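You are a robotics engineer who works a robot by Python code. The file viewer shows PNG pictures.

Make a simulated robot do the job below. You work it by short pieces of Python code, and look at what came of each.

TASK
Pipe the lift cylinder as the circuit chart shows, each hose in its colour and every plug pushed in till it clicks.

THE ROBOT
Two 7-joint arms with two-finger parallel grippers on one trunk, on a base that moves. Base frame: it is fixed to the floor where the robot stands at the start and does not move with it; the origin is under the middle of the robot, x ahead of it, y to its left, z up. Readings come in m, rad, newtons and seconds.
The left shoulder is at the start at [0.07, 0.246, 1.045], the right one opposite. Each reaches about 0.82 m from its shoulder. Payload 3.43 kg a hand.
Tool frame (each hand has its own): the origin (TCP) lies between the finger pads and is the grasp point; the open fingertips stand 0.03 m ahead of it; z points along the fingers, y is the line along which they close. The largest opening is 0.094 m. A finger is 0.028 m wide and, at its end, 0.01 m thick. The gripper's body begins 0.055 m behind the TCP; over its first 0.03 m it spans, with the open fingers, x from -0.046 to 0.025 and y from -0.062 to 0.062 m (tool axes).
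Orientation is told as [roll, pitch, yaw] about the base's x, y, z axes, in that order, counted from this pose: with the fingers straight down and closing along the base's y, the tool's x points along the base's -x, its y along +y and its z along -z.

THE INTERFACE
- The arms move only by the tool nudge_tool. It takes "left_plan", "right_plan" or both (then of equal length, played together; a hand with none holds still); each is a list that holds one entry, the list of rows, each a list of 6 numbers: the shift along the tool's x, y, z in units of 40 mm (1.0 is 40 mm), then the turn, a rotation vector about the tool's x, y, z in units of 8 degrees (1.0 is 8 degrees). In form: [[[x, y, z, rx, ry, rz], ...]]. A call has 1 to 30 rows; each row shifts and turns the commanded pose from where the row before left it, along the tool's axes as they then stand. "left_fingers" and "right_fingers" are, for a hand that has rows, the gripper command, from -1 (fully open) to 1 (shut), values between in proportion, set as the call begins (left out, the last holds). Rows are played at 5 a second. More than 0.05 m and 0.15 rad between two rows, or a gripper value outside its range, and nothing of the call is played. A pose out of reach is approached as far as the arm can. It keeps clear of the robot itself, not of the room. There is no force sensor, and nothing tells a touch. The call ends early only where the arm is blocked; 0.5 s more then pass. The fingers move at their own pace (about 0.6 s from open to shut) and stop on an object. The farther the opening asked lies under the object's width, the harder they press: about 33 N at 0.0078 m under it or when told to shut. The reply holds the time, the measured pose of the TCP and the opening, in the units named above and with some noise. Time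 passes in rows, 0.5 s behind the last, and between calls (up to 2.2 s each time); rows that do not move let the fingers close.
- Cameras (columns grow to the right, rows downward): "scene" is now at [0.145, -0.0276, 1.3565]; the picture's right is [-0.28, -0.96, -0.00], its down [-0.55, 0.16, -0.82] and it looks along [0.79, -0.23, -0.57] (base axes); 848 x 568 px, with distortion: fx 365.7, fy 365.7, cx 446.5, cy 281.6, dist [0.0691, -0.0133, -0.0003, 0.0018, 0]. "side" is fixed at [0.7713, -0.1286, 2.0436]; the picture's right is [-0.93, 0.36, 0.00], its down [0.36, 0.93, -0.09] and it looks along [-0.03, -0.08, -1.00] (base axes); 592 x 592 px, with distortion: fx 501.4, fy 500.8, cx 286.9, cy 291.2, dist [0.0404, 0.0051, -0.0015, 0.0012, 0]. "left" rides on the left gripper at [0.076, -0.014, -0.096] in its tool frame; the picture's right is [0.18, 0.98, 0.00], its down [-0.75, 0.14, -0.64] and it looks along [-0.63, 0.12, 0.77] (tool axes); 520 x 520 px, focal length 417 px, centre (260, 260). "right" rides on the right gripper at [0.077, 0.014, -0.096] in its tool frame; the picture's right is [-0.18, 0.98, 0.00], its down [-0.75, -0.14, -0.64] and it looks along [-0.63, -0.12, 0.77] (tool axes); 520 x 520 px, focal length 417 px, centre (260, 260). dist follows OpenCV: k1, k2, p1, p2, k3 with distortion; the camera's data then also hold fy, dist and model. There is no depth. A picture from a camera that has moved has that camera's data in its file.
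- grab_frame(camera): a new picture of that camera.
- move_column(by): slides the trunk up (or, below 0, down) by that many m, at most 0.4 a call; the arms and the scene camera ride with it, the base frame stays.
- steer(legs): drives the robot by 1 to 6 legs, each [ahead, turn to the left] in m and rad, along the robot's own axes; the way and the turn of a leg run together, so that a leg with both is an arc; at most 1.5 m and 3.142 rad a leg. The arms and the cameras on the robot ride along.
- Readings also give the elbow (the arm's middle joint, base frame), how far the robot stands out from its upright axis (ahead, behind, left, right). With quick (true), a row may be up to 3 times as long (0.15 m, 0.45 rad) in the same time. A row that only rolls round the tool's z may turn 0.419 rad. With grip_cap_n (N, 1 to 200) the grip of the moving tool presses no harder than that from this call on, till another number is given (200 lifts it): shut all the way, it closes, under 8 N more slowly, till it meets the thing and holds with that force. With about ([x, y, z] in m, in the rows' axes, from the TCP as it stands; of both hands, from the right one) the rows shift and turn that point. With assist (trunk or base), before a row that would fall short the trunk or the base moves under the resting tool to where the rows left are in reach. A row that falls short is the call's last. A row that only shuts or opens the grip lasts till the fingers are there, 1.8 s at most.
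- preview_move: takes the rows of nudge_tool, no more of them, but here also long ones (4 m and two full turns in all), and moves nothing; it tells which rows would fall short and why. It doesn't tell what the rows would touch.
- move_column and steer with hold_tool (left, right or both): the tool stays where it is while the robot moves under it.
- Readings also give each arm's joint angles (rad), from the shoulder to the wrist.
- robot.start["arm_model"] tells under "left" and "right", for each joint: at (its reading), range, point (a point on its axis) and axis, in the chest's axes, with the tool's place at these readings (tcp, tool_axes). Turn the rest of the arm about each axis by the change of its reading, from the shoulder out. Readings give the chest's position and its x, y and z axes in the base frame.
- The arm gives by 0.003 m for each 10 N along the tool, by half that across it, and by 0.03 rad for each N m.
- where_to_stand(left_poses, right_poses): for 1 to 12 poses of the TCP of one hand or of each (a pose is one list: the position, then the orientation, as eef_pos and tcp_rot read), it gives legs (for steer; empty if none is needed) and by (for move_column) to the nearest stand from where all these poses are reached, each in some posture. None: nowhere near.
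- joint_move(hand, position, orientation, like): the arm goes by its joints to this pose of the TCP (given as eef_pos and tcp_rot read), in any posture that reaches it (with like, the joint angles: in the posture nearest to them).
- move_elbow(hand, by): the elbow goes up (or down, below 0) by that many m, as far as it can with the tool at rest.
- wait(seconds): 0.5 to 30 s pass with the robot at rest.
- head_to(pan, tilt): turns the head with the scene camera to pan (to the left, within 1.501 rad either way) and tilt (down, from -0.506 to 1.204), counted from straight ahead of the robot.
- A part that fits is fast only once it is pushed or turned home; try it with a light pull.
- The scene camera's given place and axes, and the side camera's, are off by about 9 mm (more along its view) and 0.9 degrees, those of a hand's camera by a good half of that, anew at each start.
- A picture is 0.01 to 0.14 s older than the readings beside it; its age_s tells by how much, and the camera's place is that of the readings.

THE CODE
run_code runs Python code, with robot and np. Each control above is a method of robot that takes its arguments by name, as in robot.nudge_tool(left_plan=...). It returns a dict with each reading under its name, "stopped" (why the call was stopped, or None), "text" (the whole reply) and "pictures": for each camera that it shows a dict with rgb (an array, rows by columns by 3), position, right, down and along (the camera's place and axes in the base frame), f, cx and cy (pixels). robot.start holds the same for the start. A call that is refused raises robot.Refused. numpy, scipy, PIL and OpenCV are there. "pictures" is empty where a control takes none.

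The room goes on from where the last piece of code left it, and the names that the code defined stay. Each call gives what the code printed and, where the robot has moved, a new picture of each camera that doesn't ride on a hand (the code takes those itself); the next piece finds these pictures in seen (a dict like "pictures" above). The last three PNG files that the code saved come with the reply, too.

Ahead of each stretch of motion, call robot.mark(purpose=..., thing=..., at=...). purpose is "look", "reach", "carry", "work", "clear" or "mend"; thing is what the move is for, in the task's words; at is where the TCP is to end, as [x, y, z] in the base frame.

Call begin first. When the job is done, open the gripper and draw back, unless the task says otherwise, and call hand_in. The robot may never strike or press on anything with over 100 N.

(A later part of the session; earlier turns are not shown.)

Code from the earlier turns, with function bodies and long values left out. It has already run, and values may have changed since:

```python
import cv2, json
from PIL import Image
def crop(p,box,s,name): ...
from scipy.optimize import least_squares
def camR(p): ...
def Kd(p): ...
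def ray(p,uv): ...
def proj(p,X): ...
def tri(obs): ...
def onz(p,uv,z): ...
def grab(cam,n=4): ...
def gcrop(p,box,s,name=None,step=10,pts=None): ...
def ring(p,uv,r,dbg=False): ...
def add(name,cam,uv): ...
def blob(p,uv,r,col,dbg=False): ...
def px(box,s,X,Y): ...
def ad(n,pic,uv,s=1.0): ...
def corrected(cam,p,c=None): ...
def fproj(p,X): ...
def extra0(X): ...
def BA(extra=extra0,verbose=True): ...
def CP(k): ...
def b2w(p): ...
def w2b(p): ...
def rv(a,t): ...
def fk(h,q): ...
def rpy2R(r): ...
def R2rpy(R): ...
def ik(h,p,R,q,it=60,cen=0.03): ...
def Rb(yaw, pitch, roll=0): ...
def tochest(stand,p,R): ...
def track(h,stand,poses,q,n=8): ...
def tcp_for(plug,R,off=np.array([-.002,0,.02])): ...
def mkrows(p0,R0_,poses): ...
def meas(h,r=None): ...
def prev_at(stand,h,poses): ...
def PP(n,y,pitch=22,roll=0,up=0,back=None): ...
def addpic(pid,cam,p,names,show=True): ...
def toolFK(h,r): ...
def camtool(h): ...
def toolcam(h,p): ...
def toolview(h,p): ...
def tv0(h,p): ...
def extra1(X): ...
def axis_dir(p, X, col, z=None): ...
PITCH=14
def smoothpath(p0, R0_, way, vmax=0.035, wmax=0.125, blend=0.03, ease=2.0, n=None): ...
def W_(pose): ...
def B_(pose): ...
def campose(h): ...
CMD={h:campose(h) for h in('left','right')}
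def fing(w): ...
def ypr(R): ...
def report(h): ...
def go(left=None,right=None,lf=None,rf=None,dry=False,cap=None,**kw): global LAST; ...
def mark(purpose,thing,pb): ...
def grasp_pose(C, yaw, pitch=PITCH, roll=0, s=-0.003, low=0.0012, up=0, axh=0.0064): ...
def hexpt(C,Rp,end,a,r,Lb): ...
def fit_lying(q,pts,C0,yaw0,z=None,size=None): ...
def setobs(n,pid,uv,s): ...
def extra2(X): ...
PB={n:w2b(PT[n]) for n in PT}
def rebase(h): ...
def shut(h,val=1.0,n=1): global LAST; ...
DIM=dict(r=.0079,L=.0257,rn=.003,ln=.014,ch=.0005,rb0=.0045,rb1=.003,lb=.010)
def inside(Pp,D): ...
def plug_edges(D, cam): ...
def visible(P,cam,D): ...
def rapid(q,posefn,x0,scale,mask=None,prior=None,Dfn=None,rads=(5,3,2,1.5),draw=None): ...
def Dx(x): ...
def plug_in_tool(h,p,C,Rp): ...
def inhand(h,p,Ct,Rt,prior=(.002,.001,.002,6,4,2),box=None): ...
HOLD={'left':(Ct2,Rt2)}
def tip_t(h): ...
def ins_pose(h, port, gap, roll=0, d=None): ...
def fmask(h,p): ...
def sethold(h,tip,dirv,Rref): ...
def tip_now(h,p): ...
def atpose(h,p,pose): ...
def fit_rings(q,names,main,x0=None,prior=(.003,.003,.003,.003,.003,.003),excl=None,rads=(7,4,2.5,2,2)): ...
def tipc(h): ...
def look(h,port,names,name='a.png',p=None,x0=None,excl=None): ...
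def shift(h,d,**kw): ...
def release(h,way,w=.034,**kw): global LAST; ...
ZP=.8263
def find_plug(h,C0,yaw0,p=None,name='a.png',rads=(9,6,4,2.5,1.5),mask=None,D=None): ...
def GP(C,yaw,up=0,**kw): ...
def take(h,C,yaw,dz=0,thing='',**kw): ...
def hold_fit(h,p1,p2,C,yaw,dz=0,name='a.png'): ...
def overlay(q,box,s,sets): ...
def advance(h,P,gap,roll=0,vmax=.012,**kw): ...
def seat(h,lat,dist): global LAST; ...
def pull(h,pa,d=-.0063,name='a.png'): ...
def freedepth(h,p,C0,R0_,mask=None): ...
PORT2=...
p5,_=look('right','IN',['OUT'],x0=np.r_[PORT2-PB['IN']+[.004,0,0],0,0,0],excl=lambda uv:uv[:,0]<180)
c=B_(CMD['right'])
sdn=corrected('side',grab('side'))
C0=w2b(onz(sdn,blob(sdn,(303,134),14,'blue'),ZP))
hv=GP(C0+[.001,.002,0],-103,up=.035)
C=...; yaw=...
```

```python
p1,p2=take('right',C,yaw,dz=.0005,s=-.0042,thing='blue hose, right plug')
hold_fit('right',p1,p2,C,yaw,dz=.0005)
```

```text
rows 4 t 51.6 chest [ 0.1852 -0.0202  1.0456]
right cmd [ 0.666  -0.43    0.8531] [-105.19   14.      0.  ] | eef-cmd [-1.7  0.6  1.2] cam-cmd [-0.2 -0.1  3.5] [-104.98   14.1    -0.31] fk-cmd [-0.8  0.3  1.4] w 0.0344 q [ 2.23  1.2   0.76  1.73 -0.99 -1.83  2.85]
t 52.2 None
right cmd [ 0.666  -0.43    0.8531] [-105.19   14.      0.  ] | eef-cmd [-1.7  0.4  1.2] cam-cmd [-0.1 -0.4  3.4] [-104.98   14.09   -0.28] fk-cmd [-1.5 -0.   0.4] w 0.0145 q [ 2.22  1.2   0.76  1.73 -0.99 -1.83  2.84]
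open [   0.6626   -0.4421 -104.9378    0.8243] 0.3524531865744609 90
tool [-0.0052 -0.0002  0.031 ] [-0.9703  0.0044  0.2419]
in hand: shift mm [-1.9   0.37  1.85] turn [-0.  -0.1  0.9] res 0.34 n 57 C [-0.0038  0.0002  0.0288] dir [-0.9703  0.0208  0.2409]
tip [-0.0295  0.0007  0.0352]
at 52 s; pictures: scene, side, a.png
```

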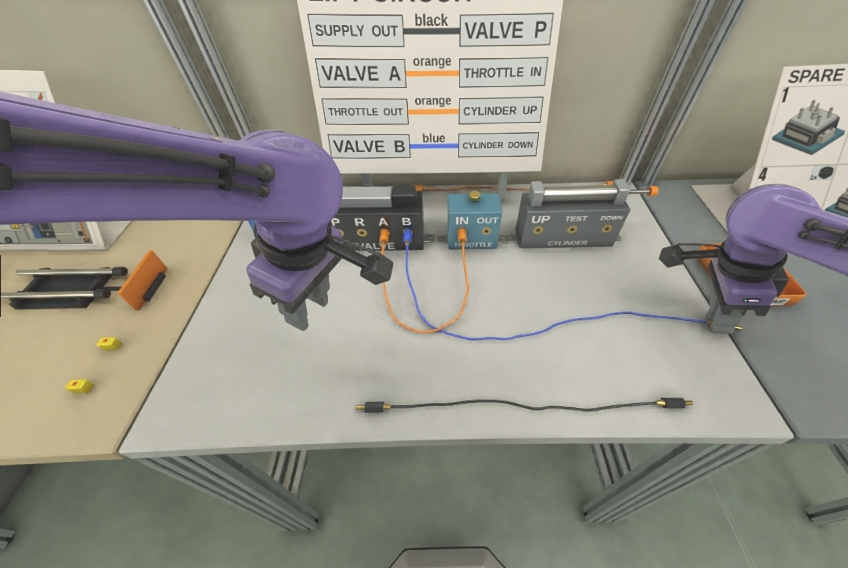

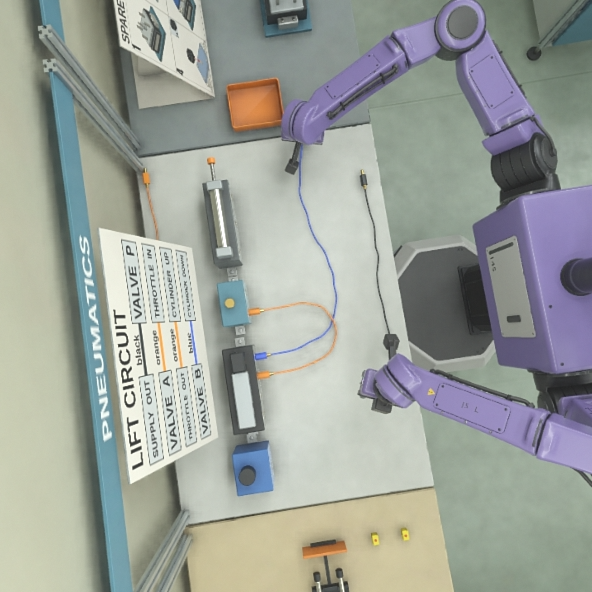

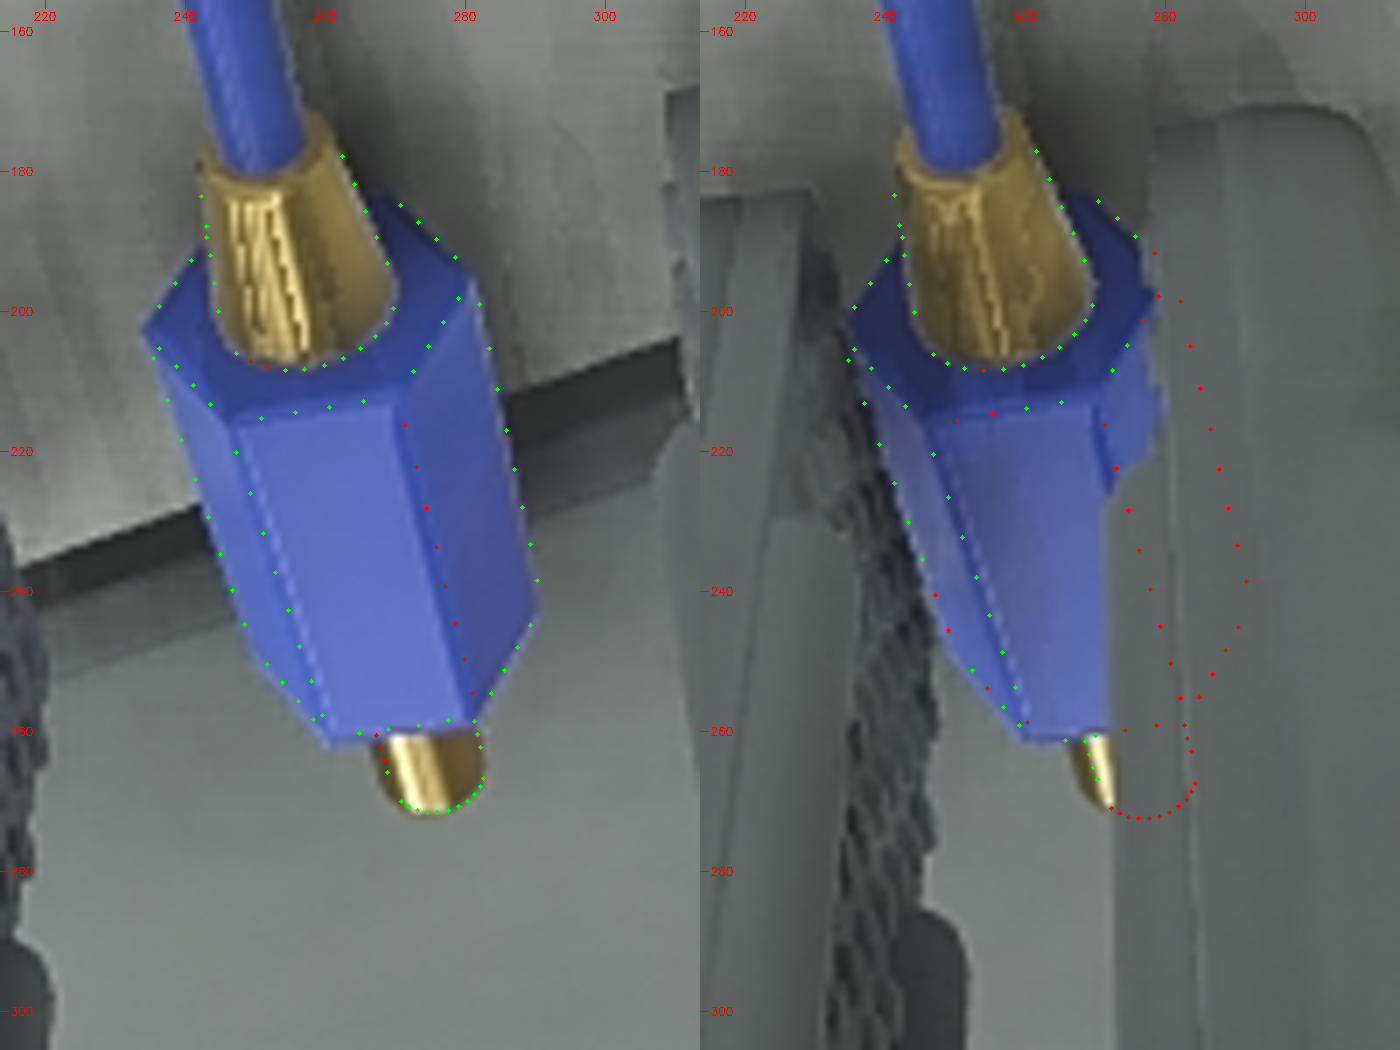

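```python
_ls=least_squares
def rapid(q,posefn,x0,scale,mask=None,prior=None,Dfn=None,rads=(5,3,2,1.5),draw=None):
    im=q['rgb'].astype(np.float32); x=np.array(x0,float); x0=x.copy(); Dfn=Dfn or (lambda x:DIM)
    def geo(x):
        C,Rp=posefn(x); D=Dfn(x); cam=Rp.T@(q['position']-C); P,T,K=plug_edges(D,cam); return C,Rp,D,cam,P,T,K
    for rad in rads:
        C,Rp,D,cam,P,T,K=geo(x); vis=visible(P,cam,D); uv=fproj(q,C+P@Rp.T); t=fproj(q,C+(P+1e-4*T/np.linalg.norm(T,axis=1)[:,None])@Rp.T)-uv
        t/=np.linalg.norm(t,axis=1)[:,None]; n=np.c_[-t[:,1],t[:,0]]
        if mask is not None: vis&=mask(uv)
        s=np.arange(-rad-.5,rad+.51,.125); prof=0
        for k in(-1,0,1):
            g=(uv[:,None]+n[:,None]*s[None,:,None]+t[:,None]*k).astype(np.float32); prof=prof+cv2.remap(im,g[...,0],g[...,1],cv2.INTER_CUBIC)/3
        d=prof[:,8:]-prof[:,:-8]; gr=np.linalg.norm(d,axis=2)
        br=np.isin(K,['n','t']); ch=prof/(prof.sum(2,keepdims=True)+30)*300; gr[br]=(np.linalg.norm(ch[:,8:]-ch[:,:-8],axis=2)*2+.3*gr)[br]
        sm=s[4:-4]; j=gr.argmax(1); st=gr.max(1)
        ok=vis&(st>8)&(j>0)&(j<len(sm)-1); tg=uv+n*sm[j][:,None]; w=np.minimum(st/25,1)
        def res(xx):
            C,Rp,D,cam,P,T,K=geo(xx); r=(((fproj(q,C+P@Rp.T)-tg)*n).sum(1)*w)[ok]/.5
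            return r if prior is None else np.r_[r,np.tile((xx-x0)/prior/10,100)]
        sol=least_squares(res,x,x_scale=scale,loss='cauchy'); x=sol.x
    C,Rp,D,cam,P,T,K=geo(x); uv=fproj(q,C+P@Rp.T); e=((uv-tg)*n).sum(1)[ok]
    img=None
    if draw:
        box,sc_=draw; img=gcrop(q,box,sc_,step=20)
        for (u,v),o,vv in zip(uv,ok,visible(P,cam,D)):
            if vv: cv2.circle(img,(int((u-box[0]+.5)*sc_),int((v-box[1]+.5)*sc_)),2,(0,255,0) if o else (255,0,0),-1)
    return x,float(np.median(abs(e))),int(ok.sum()),img
hold_fit('right',p1,p2,C,yaw,dz=-.0008,name='c.png')
OFFR=np.array([.0015,-.0003,-.0003])
pre=ins_pose('right','DOWN',.018,d=OFFR); c=B_(CMD['right'])
mark('carry','blue hose, right plug to CYLINDER DOWN',pre[0])
go(right=[(c[0]+[.0,0.005,.055],c[1]),(np.array([.75,-.325,.92]),Rb(-18,PITCH)),pre],vmax=.03)
p3=grab('right'); H0=HOLD['right']; C2,R2,im=inhand('right',p3,*HOLD['right'],prior=(.002,.002,.0002,6,2,2)); HOLD['right']=(C2,R2); print(tip_t('right'))
_,PORT=look('right','DOWN',['DOWN','TEST','UP'],p=p3,x0=np.r_[OFFR,0,0,0],excl=lambda uv:((uv[:,0]<271)|(uv[:,0]>350))&(uv[:,1]>235))
Image.fromarray(np.hstack([gcrop(p2,(215,150,305,300),7,step=20),gcrop(p3,(215,150,305,300),7,step=20)])).save('b.png')
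```

```text
open [   0.6629   -0.441  -105.3799    0.8254] 0.36521662059480303 88
tool [-0.0044 -0.0001  0.0296] [-0.9703 -0.0033  0.2419]
in hand: shift mm [-0.14  0.2   0.06] turn [ 0.2 -0.   1.3] res 0.31 n 54 C [-0.0042  0.0001  0.0295] dir [-0.9702  0.0189  0.2415]
tip [-0.03    0.0006  0.0359]
rows 19 t 56.5 chest [ 0.1858 -0.0203  1.0484]
right cmd [ 0.8046 -0.3045  0.8957] [-1.09 13.98 -0.  ] | eef-cmd [-0.4  0.5  2.1] cam-cmd [0.  0.3 2.9] [-1.08 14.04  0.14] fk-cmd [ 0.1 -0.3  2.7] w 0.0145 q [ 1.89  0.89  1.21  1.43 -1.04 -1.52  0.98]
in hand: shift mm [ 0.21 -0.39 -0.06] turn [-0.3 -1.4 -1.5] res 0.24 n 63 C [-0.0044 -0.0003  0.0296] dir [-0.9761 -0.0066  0.2171]
[-0.0303 -0.0005  0.0354]
rings ['DOWN', 'TEST', 'UP'] offset mm/mrad [ 0.55  0.69 -1.56 -1.22 -0.11 -0.25] +- [0.2  0.06 0.18] res 0.12 n [23 90  0]
port [ 0.8594 -0.3036  0.8669] tip-port mm [-16.87  -2.06   1.86] dir [ 0.9994 -0.0256  0.0251]
at 56 s; pictures: scene, side, c.png, a.png, b.png
```

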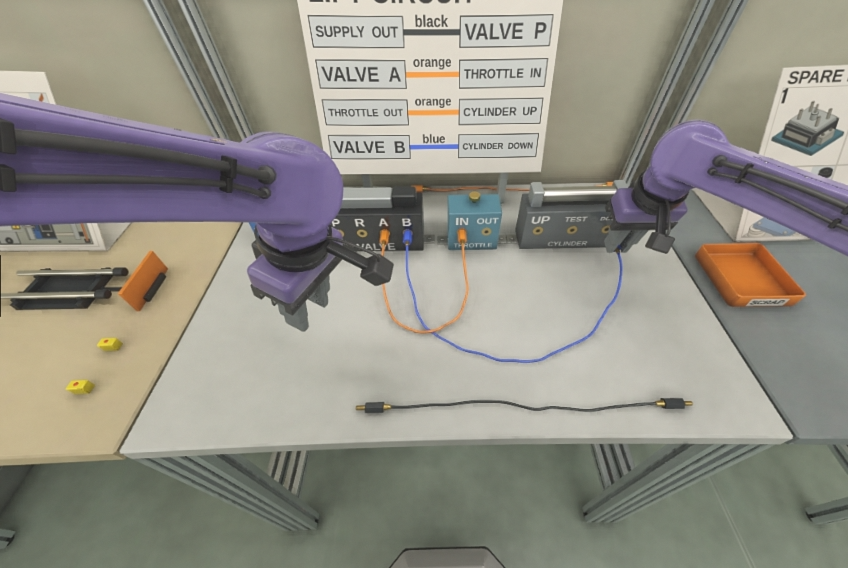

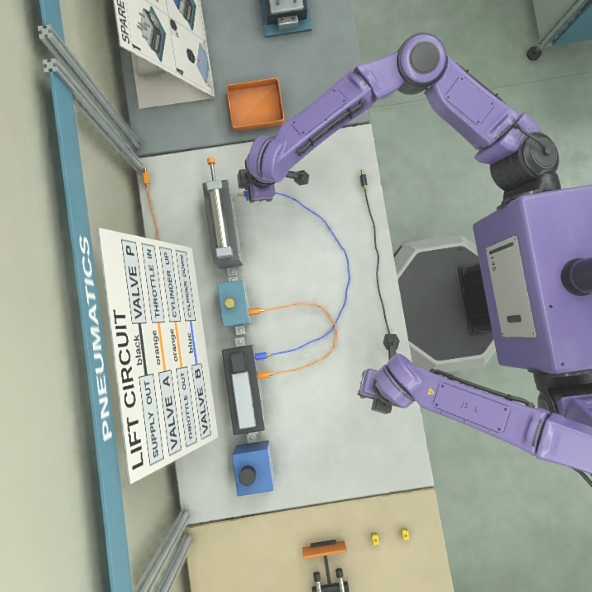

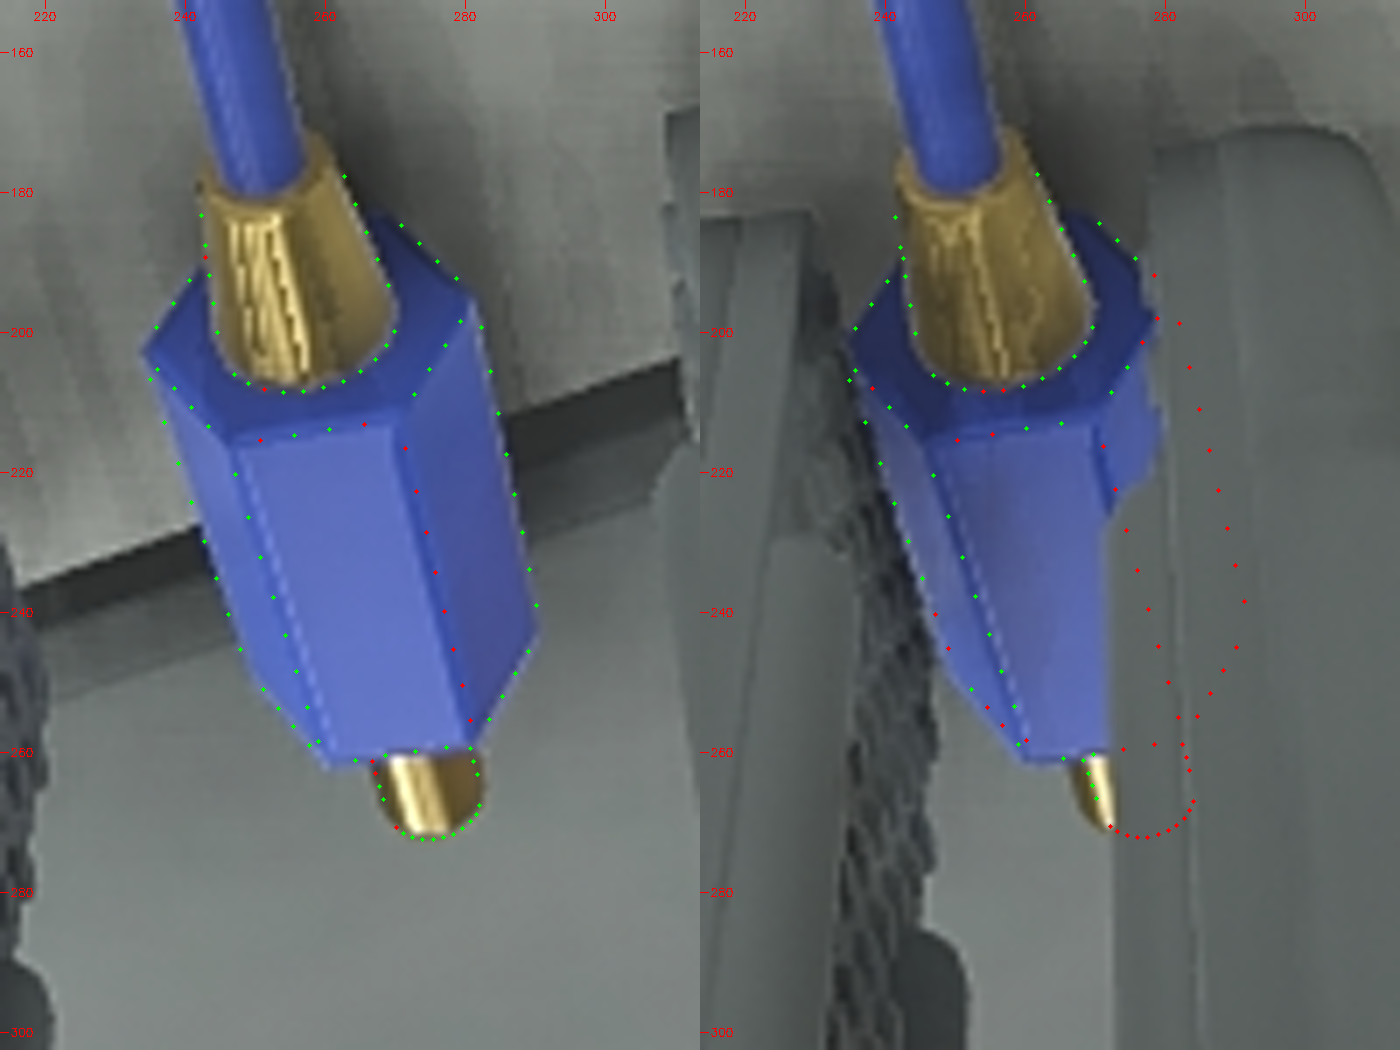

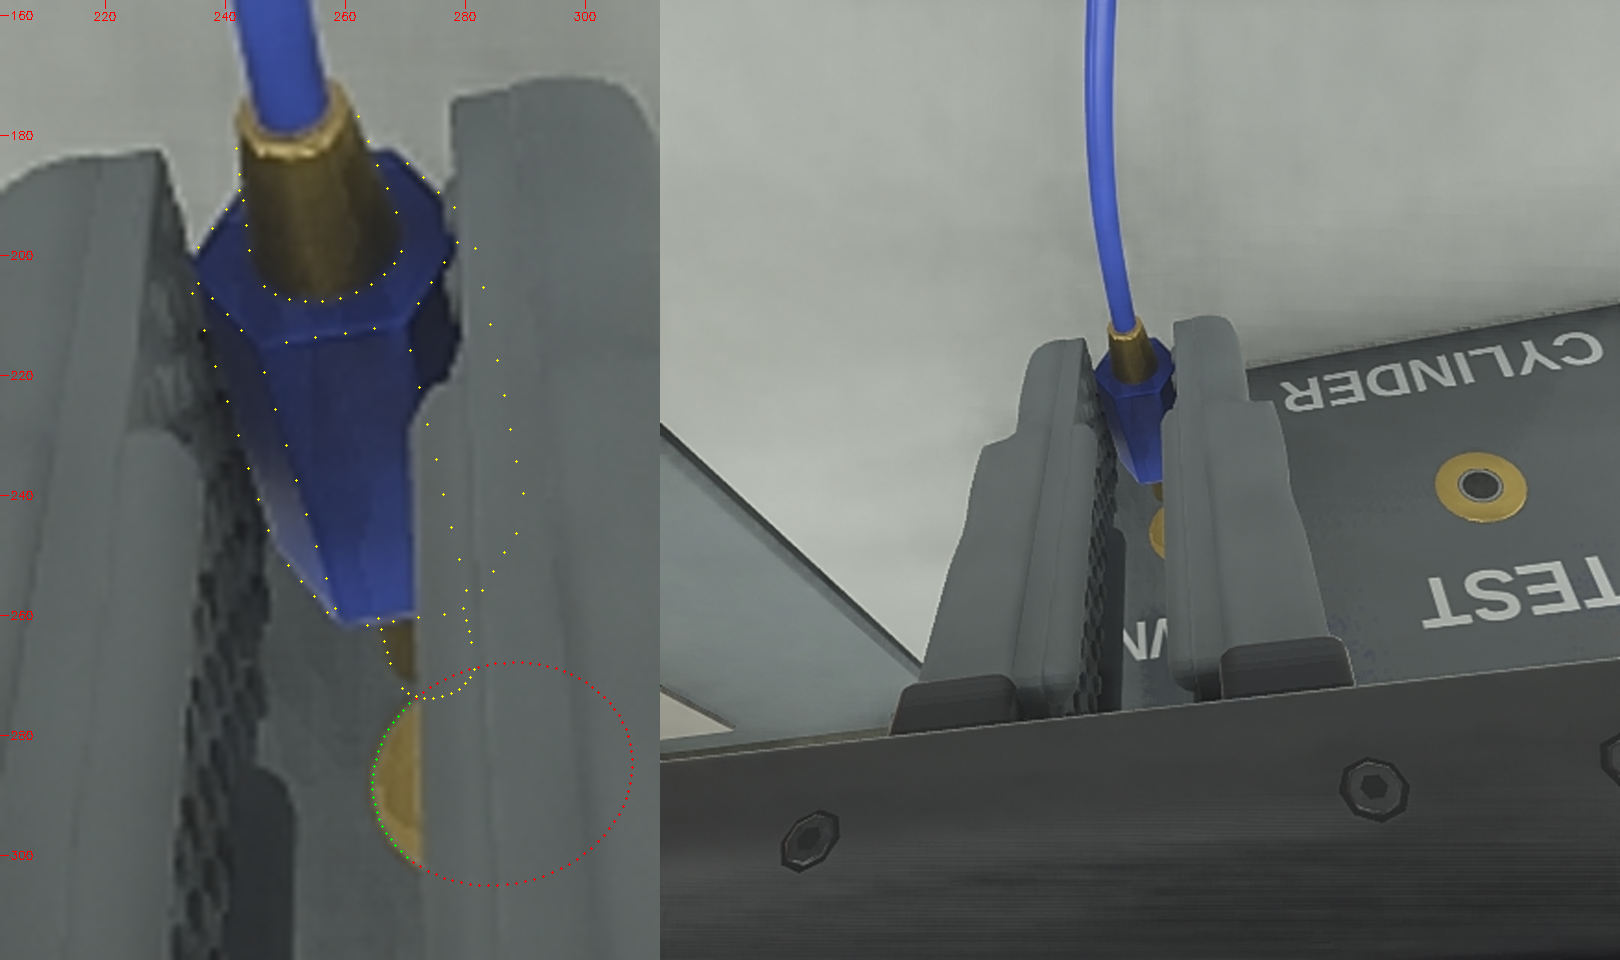

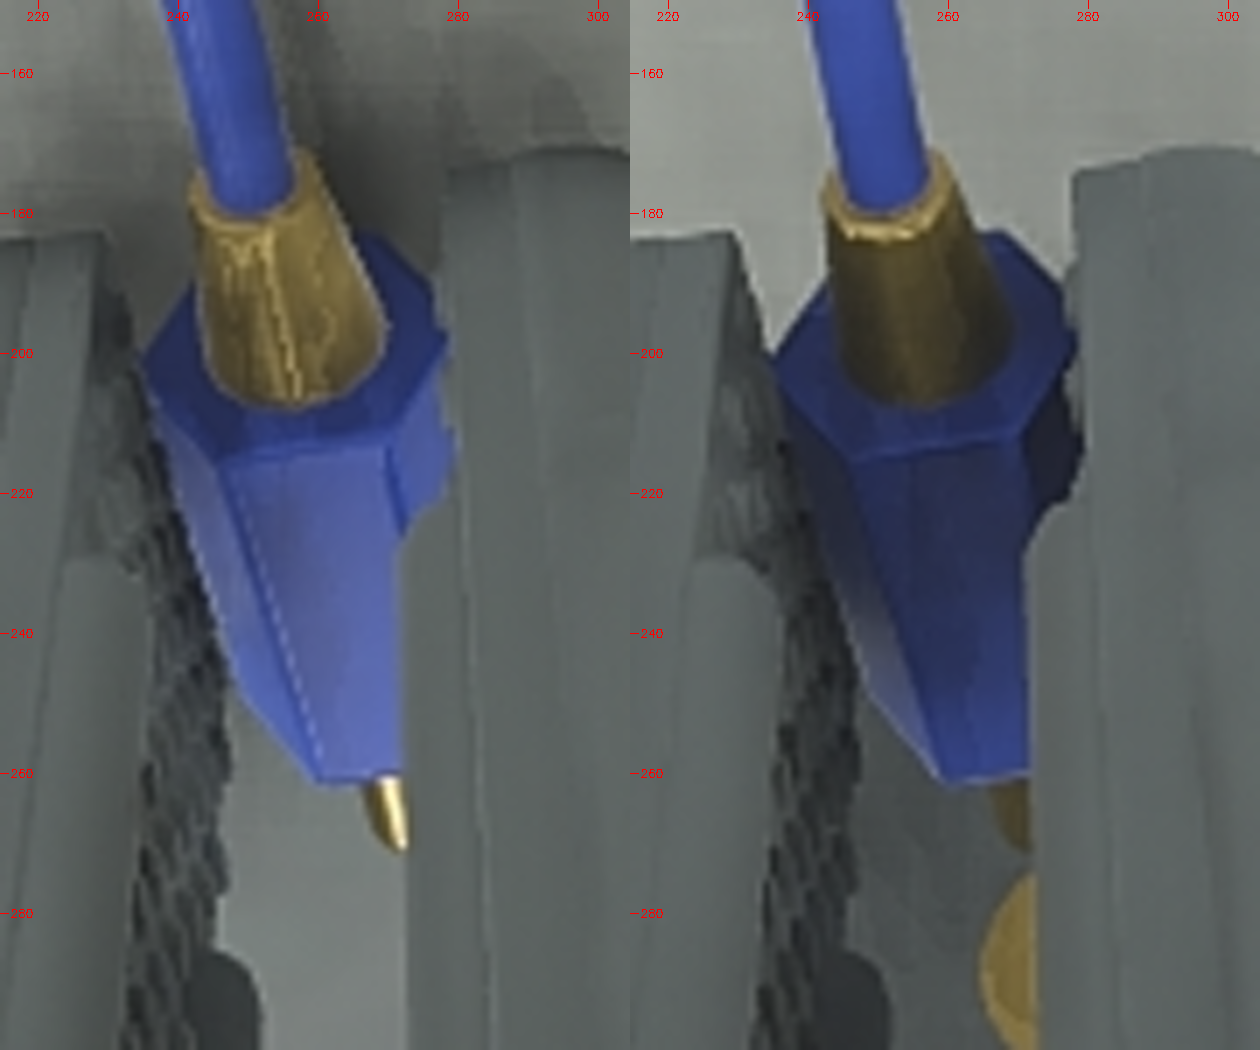

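```python
sethold('right',[-.0301,-.0004,.0358],[-.973,-.004,.232],HOLD['right'][1])
mark('work','blue hose, right plug into CYLINDER DOWN',ins_pose('right',PORT,-.013)[0])
advance('right',PORT,.003)
p4,PORT2=look('right','DOWN',['DOWN','TEST'],x0=np.r_[PORT-PB['DOWN'],0,0,0],excl=lambda uv:((uv[:,0]<271)&(uv[:,1]>263))|(uv[:,0]>360))
```

```text
rows 3 t 57.4 chest [ 0.186  -0.0203  1.0484]
right cmd [ 0.8188 -0.3034  0.8947] [ 0.23 13.41  0.  ] | eef-cmd [-0.9  1.2  2.1] cam-cmd [0.6 0.9 3.9] [-0.04 13.44  0.05] fk-cmd [-0.3  0.5  2.5] w 0.0145 q [ 1.87  0.84  1.22  1.34 -1.01 -1.52  0.92]
rings ['DOWN', 'TEST'] offset mm/mrad [ 0.33  0.3  -1.11 -6.04  0.1   1.04] +- [0.2  0.06 0.17] res 0.12 n [28 90]
port [ 0.8592 -0.304   0.8673] tip-port mm [-2.78  0.39 -0.45] dir [ 1. -0.  0.]
at 57 s; pictures: scene, side, a.png
```

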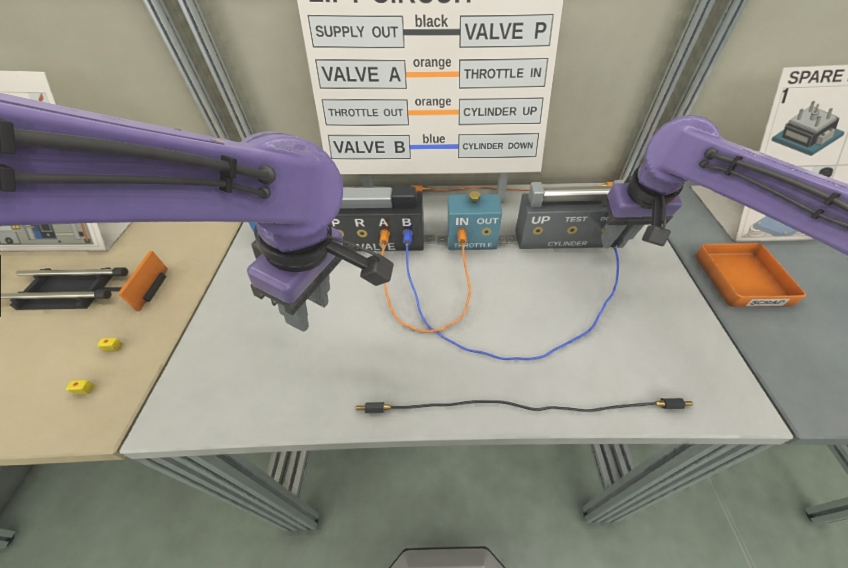

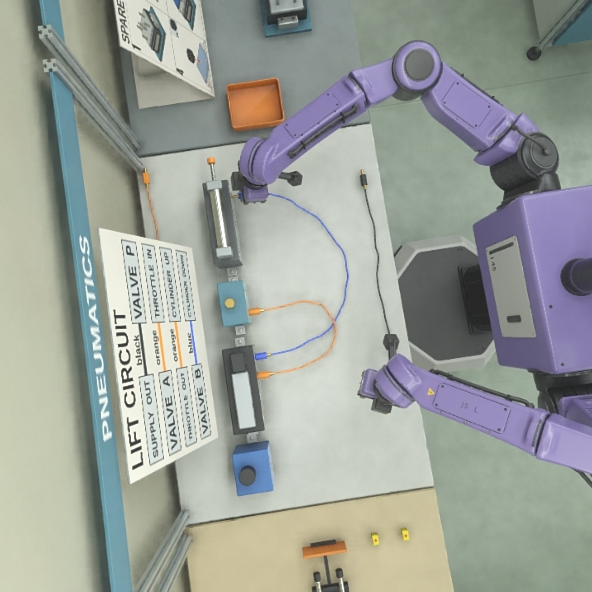

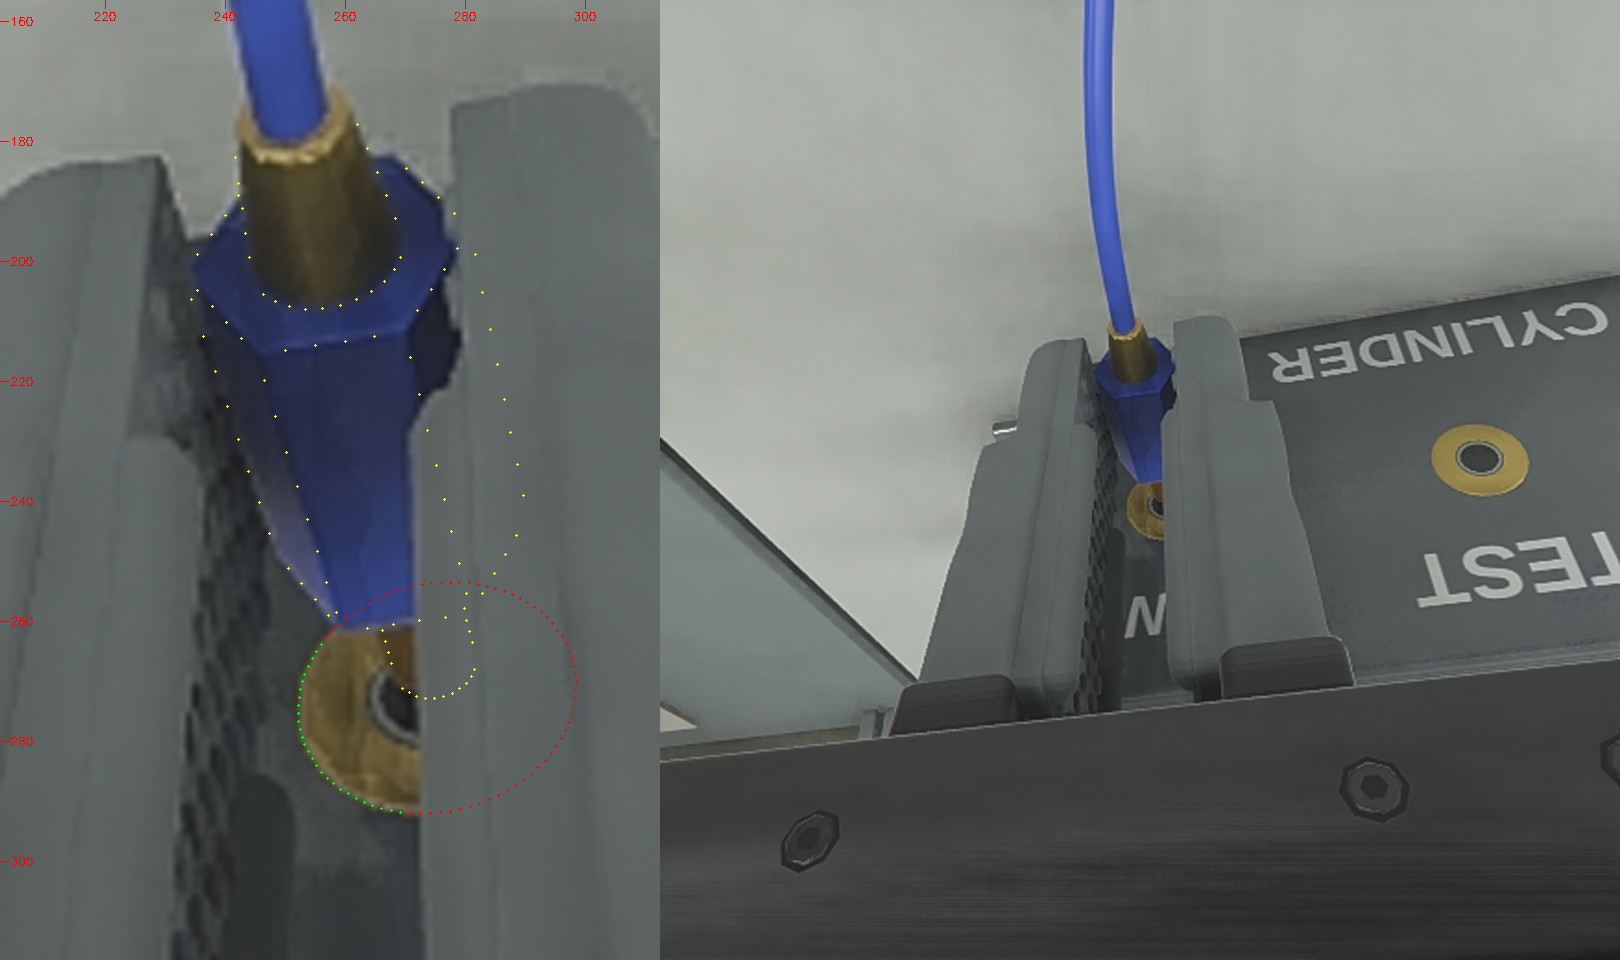

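```python
seat('right',(-.0004,.0007),.0195)
p5,_=look('right','DOWN',['TEST'],x0=np.r_[PORT2-PB['DOWN']+[.004,0,0],0,0,0],excl=lambda uv:uv[:,0]>360)
```

```text
None 59.1 [0.184, -0.0199, 1.0474]
right cmd [ 0.8383 -0.3038  0.8954] [ 0.23 13.41  0.  ] | eef-cmd [-5.6  1.3  2.1] cam-cmd [-3.6  2.1  3.5] [ 0.1  12.93  0.09] fk-cmd [-4.7  0.   2.1] w 0.0145 q [ 1.85  0.77  1.22  1.23 -0.97 -1.53  0.87]
rings ['TEST'] offset mm/mrad [ 5.43  0.53 -2.98 -0.14 -0.7  -0.52] +- [0.49 0.18 0.4 ] res 0.12 n [90]
port [ 0.8643 -0.3038  0.8654] tip-port mm [11.63 -0.24  2.12] dir [ 1. -0.  0.]
at 59 s; pictures: scene, side, a.png
```

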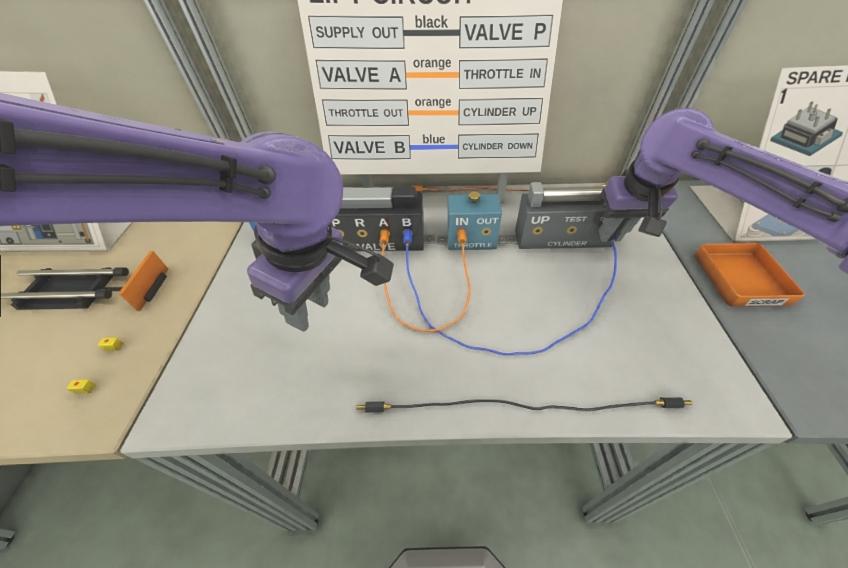

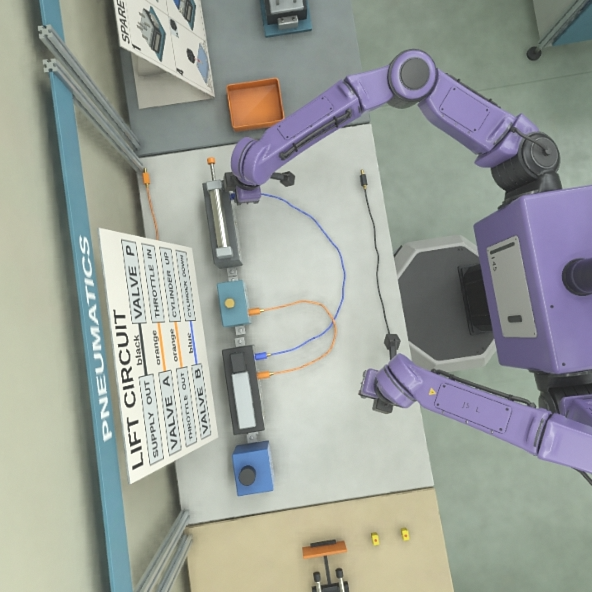

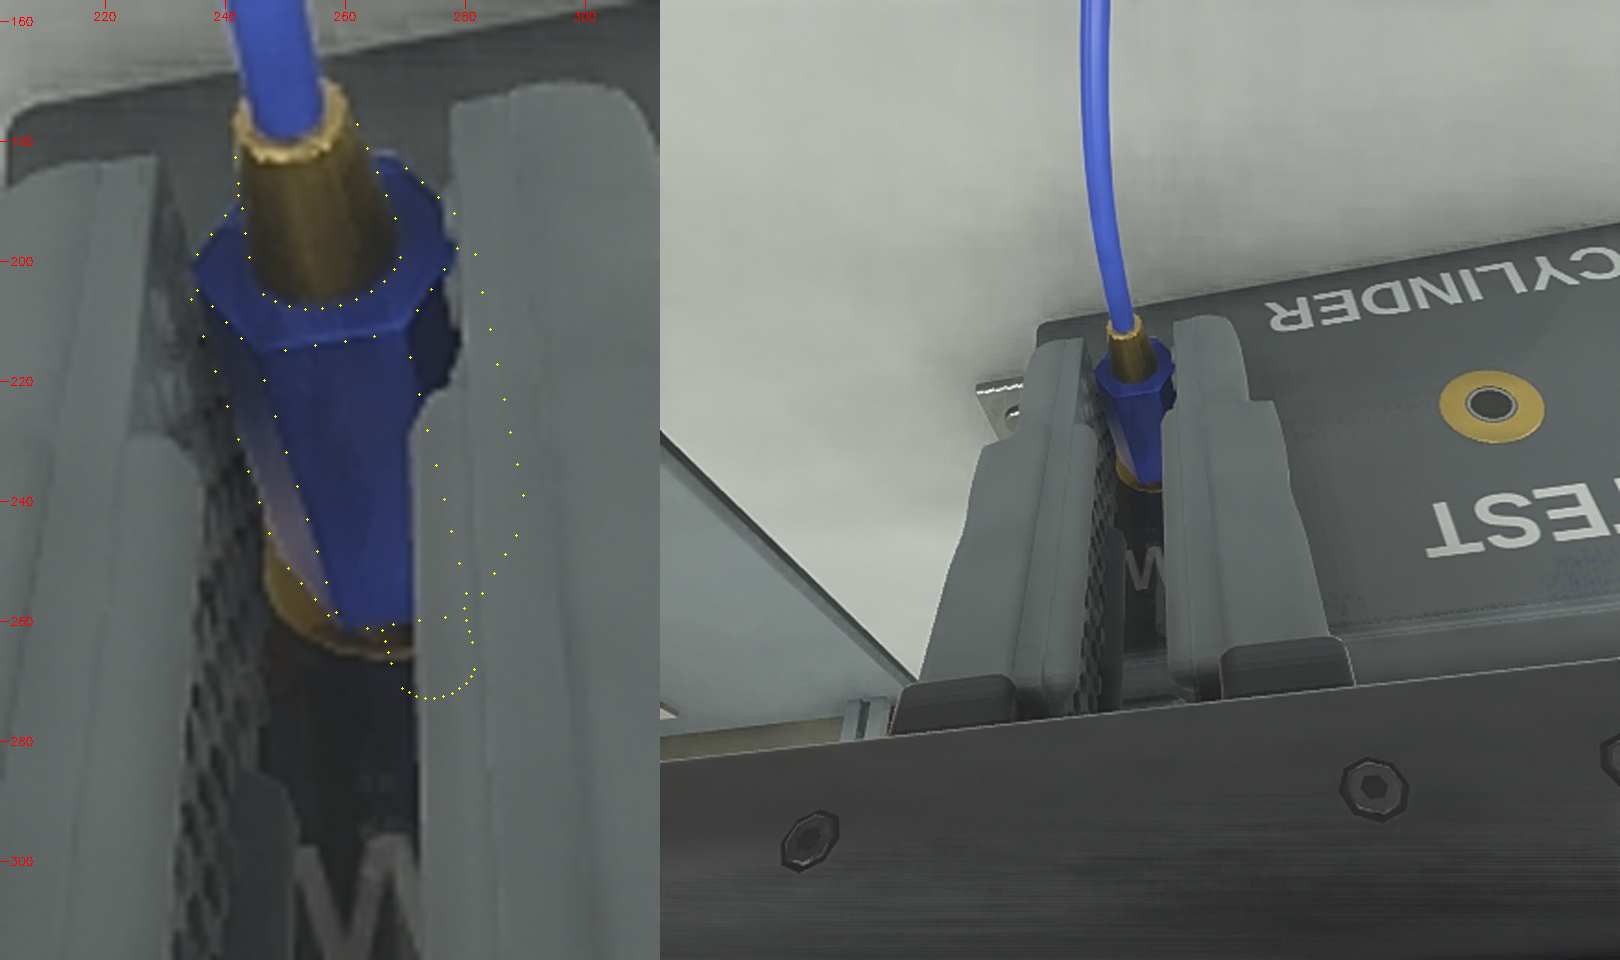

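```python
p6=pull('right',p5,d=-.0066)
print(PB['bkL'],PB['bkR'])
hv=GP(PB['bkL'],90,up=.035)
go(left=[hv,GP(PB['bkL'],90)],dry=True)
go(right=[(B_(CMD['right'])[0]+[-.012,0,.045],B_(CMD['right'])[1]),GP(PB['bkR'],-90,up=.035),GP(PB['bkR'],-90)],dry=True)
```

```text
rows 4 t 60.2 chest [ 0.186  -0.0213  1.0476]
right cmd [ 0.8317 -0.3038  0.8954] [ 0.23 13.41  0.  ] | eef-cmd [0.6 1.5 1.6] cam-cmd [2.3 1.7 3.7] [-0.11 13.94 -0.02] fk-cmd [ 1.8 -0.7  2.4] w 0.0145 q [ 1.86  0.79  1.21  1.26 -1.   -1.51  0.89]
[0.532  0.1171 0.826 ] [ 0.5319 -0.3083  0.8262]
rows 8 PREVIEW: every row is in reach
rows 17 PREVIEW: every row is in reach
at 60 s; pictures: scene, side, a.png, b.png
```

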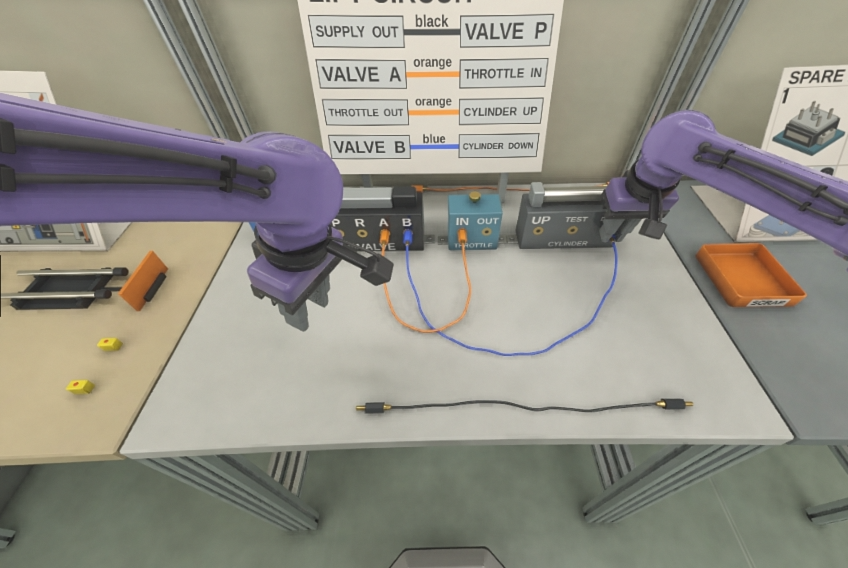

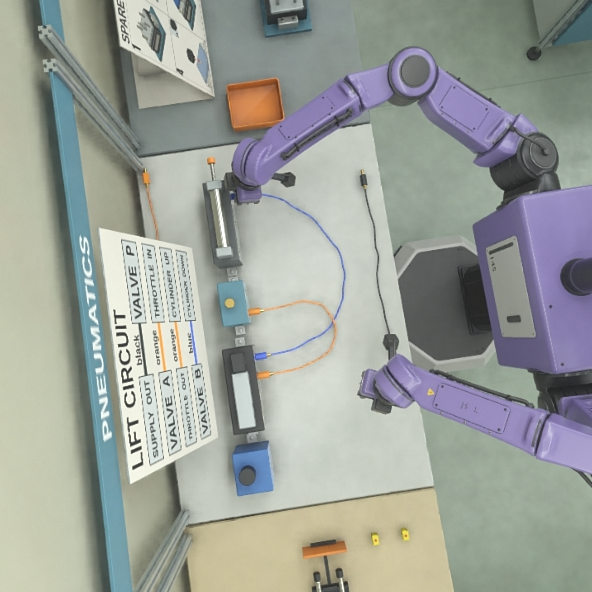

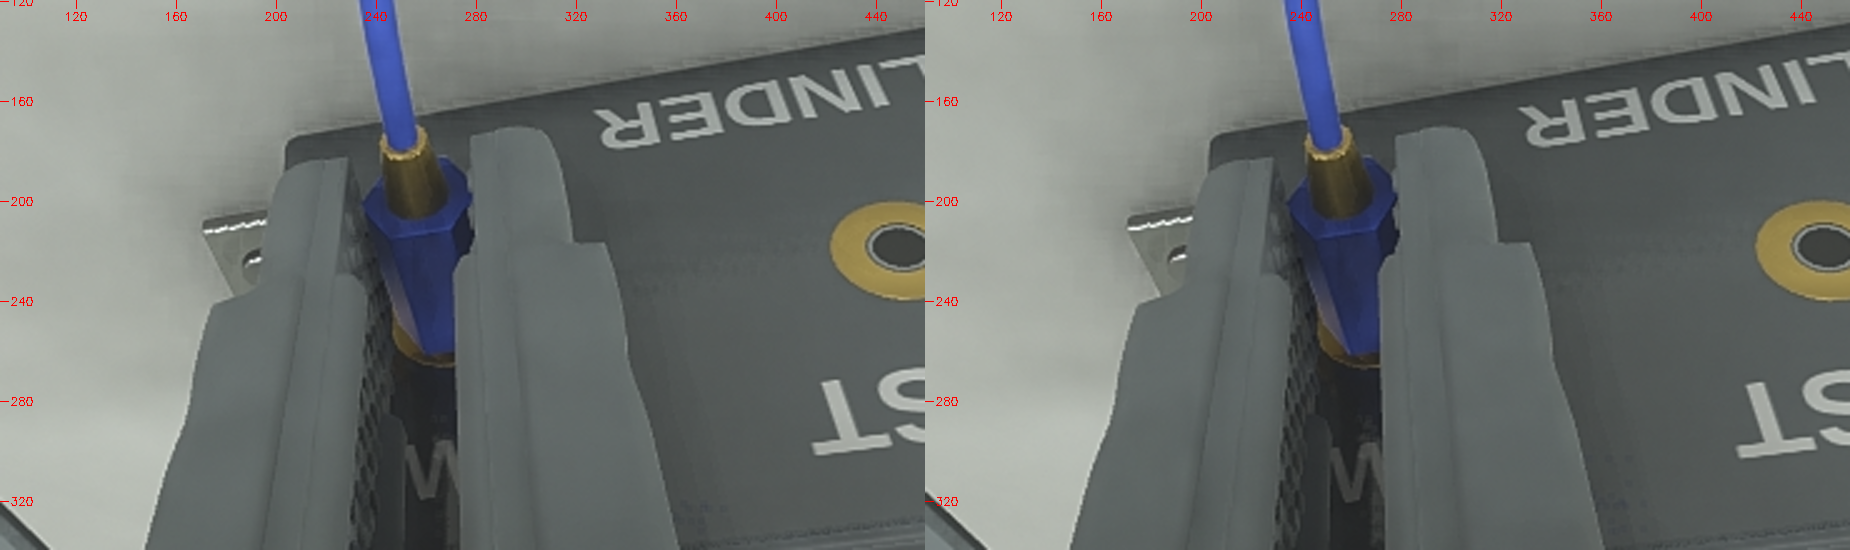

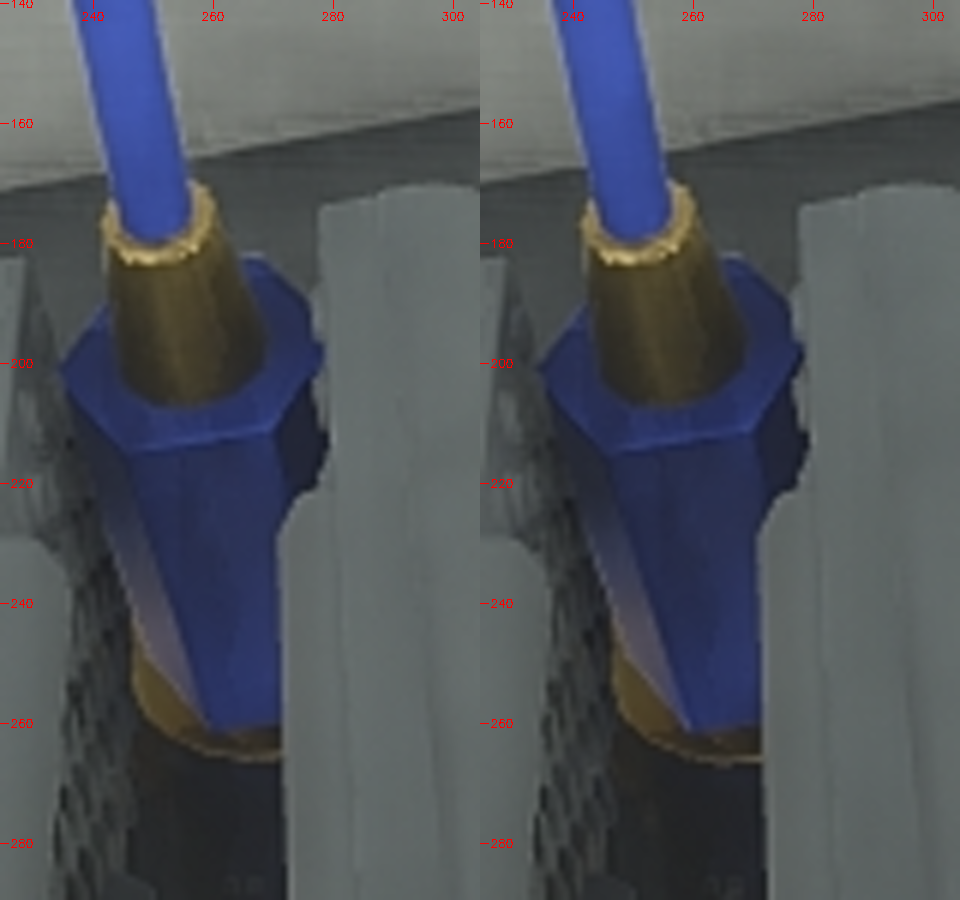

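```python
c=B_(CMD['right']); mark('clear','blue hose, right plug',c[0]+[-.012,0,.045])
release('right',[(c[0]+[-.012,0,.045],c[1])],w=.030,ease=1.5)
C0=np.array([.531,.1165,ZP]); hv=GP(C0,90.3,up=.035)
mark('reach','black hose, left plug',GP(C0,90.3)[0])
if go(left=[(hv[0]+[.005,.005,.025],hv[1]),hv],right=[(np.array([.81,-.37,1.04]),Rb(-20,PITCH))]):
    C,yaw,p=find_plug('left',C0,90.3); RR=grab('right'); RRpose=CMD['right']; Image.fromarray(RR['rgb']).resize((1040,1040),Image.BICUBIC).save('b.png')
```

```text
rows 4 t 61.9
right cmd [ 0.8197 -0.3038  0.9404] [ 0.23 13.41  0.  ] | eef-cmd [-1.2  0.3  2. ] cam-cmd [0.8 0.3 1.5] [ 0.28 13.5  -0.09] fk-cmd [-1.  -0.5  2.8] w 0.0294 q [ 1.96  0.82  1.22  1.31 -0.92 -1.63  0.93]
rows 7 t 63.8 chest [ 0.1849 -0.0198  1.0432]
left cmd [0.5311 0.1062 0.8876] [90.3 14.   0. ] | eef-cmd [0.4 2.2 1.6] cam-cmd [ 0.3  2.1 -0.8] [90.11 13.73  0.31] fk-cmd [0.4 2.4 1.2] w 0.0315 q [ 2.93 -0.18  0.6   2.18  0.04 -0.99  2.63]
right cmd [ 0.81 -0.37  1.04] [-20.  14.   0.] | eef-cmd [-1.2 -0.4 -0.7] cam-cmd [-0.9  0.2  0.8] [-20.03  13.9    0.11] fk-cmd [-2.1  0.5  0.3] w 0.0294 q [ 2.16  0.81  1.15  1.15 -0.76 -1.88  1.22]
plug [ 0.532   0.1164 90.0429  0.8263] res 0.37 n 106
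at 64 s; pictures: scene, side, a.png, b.png
```

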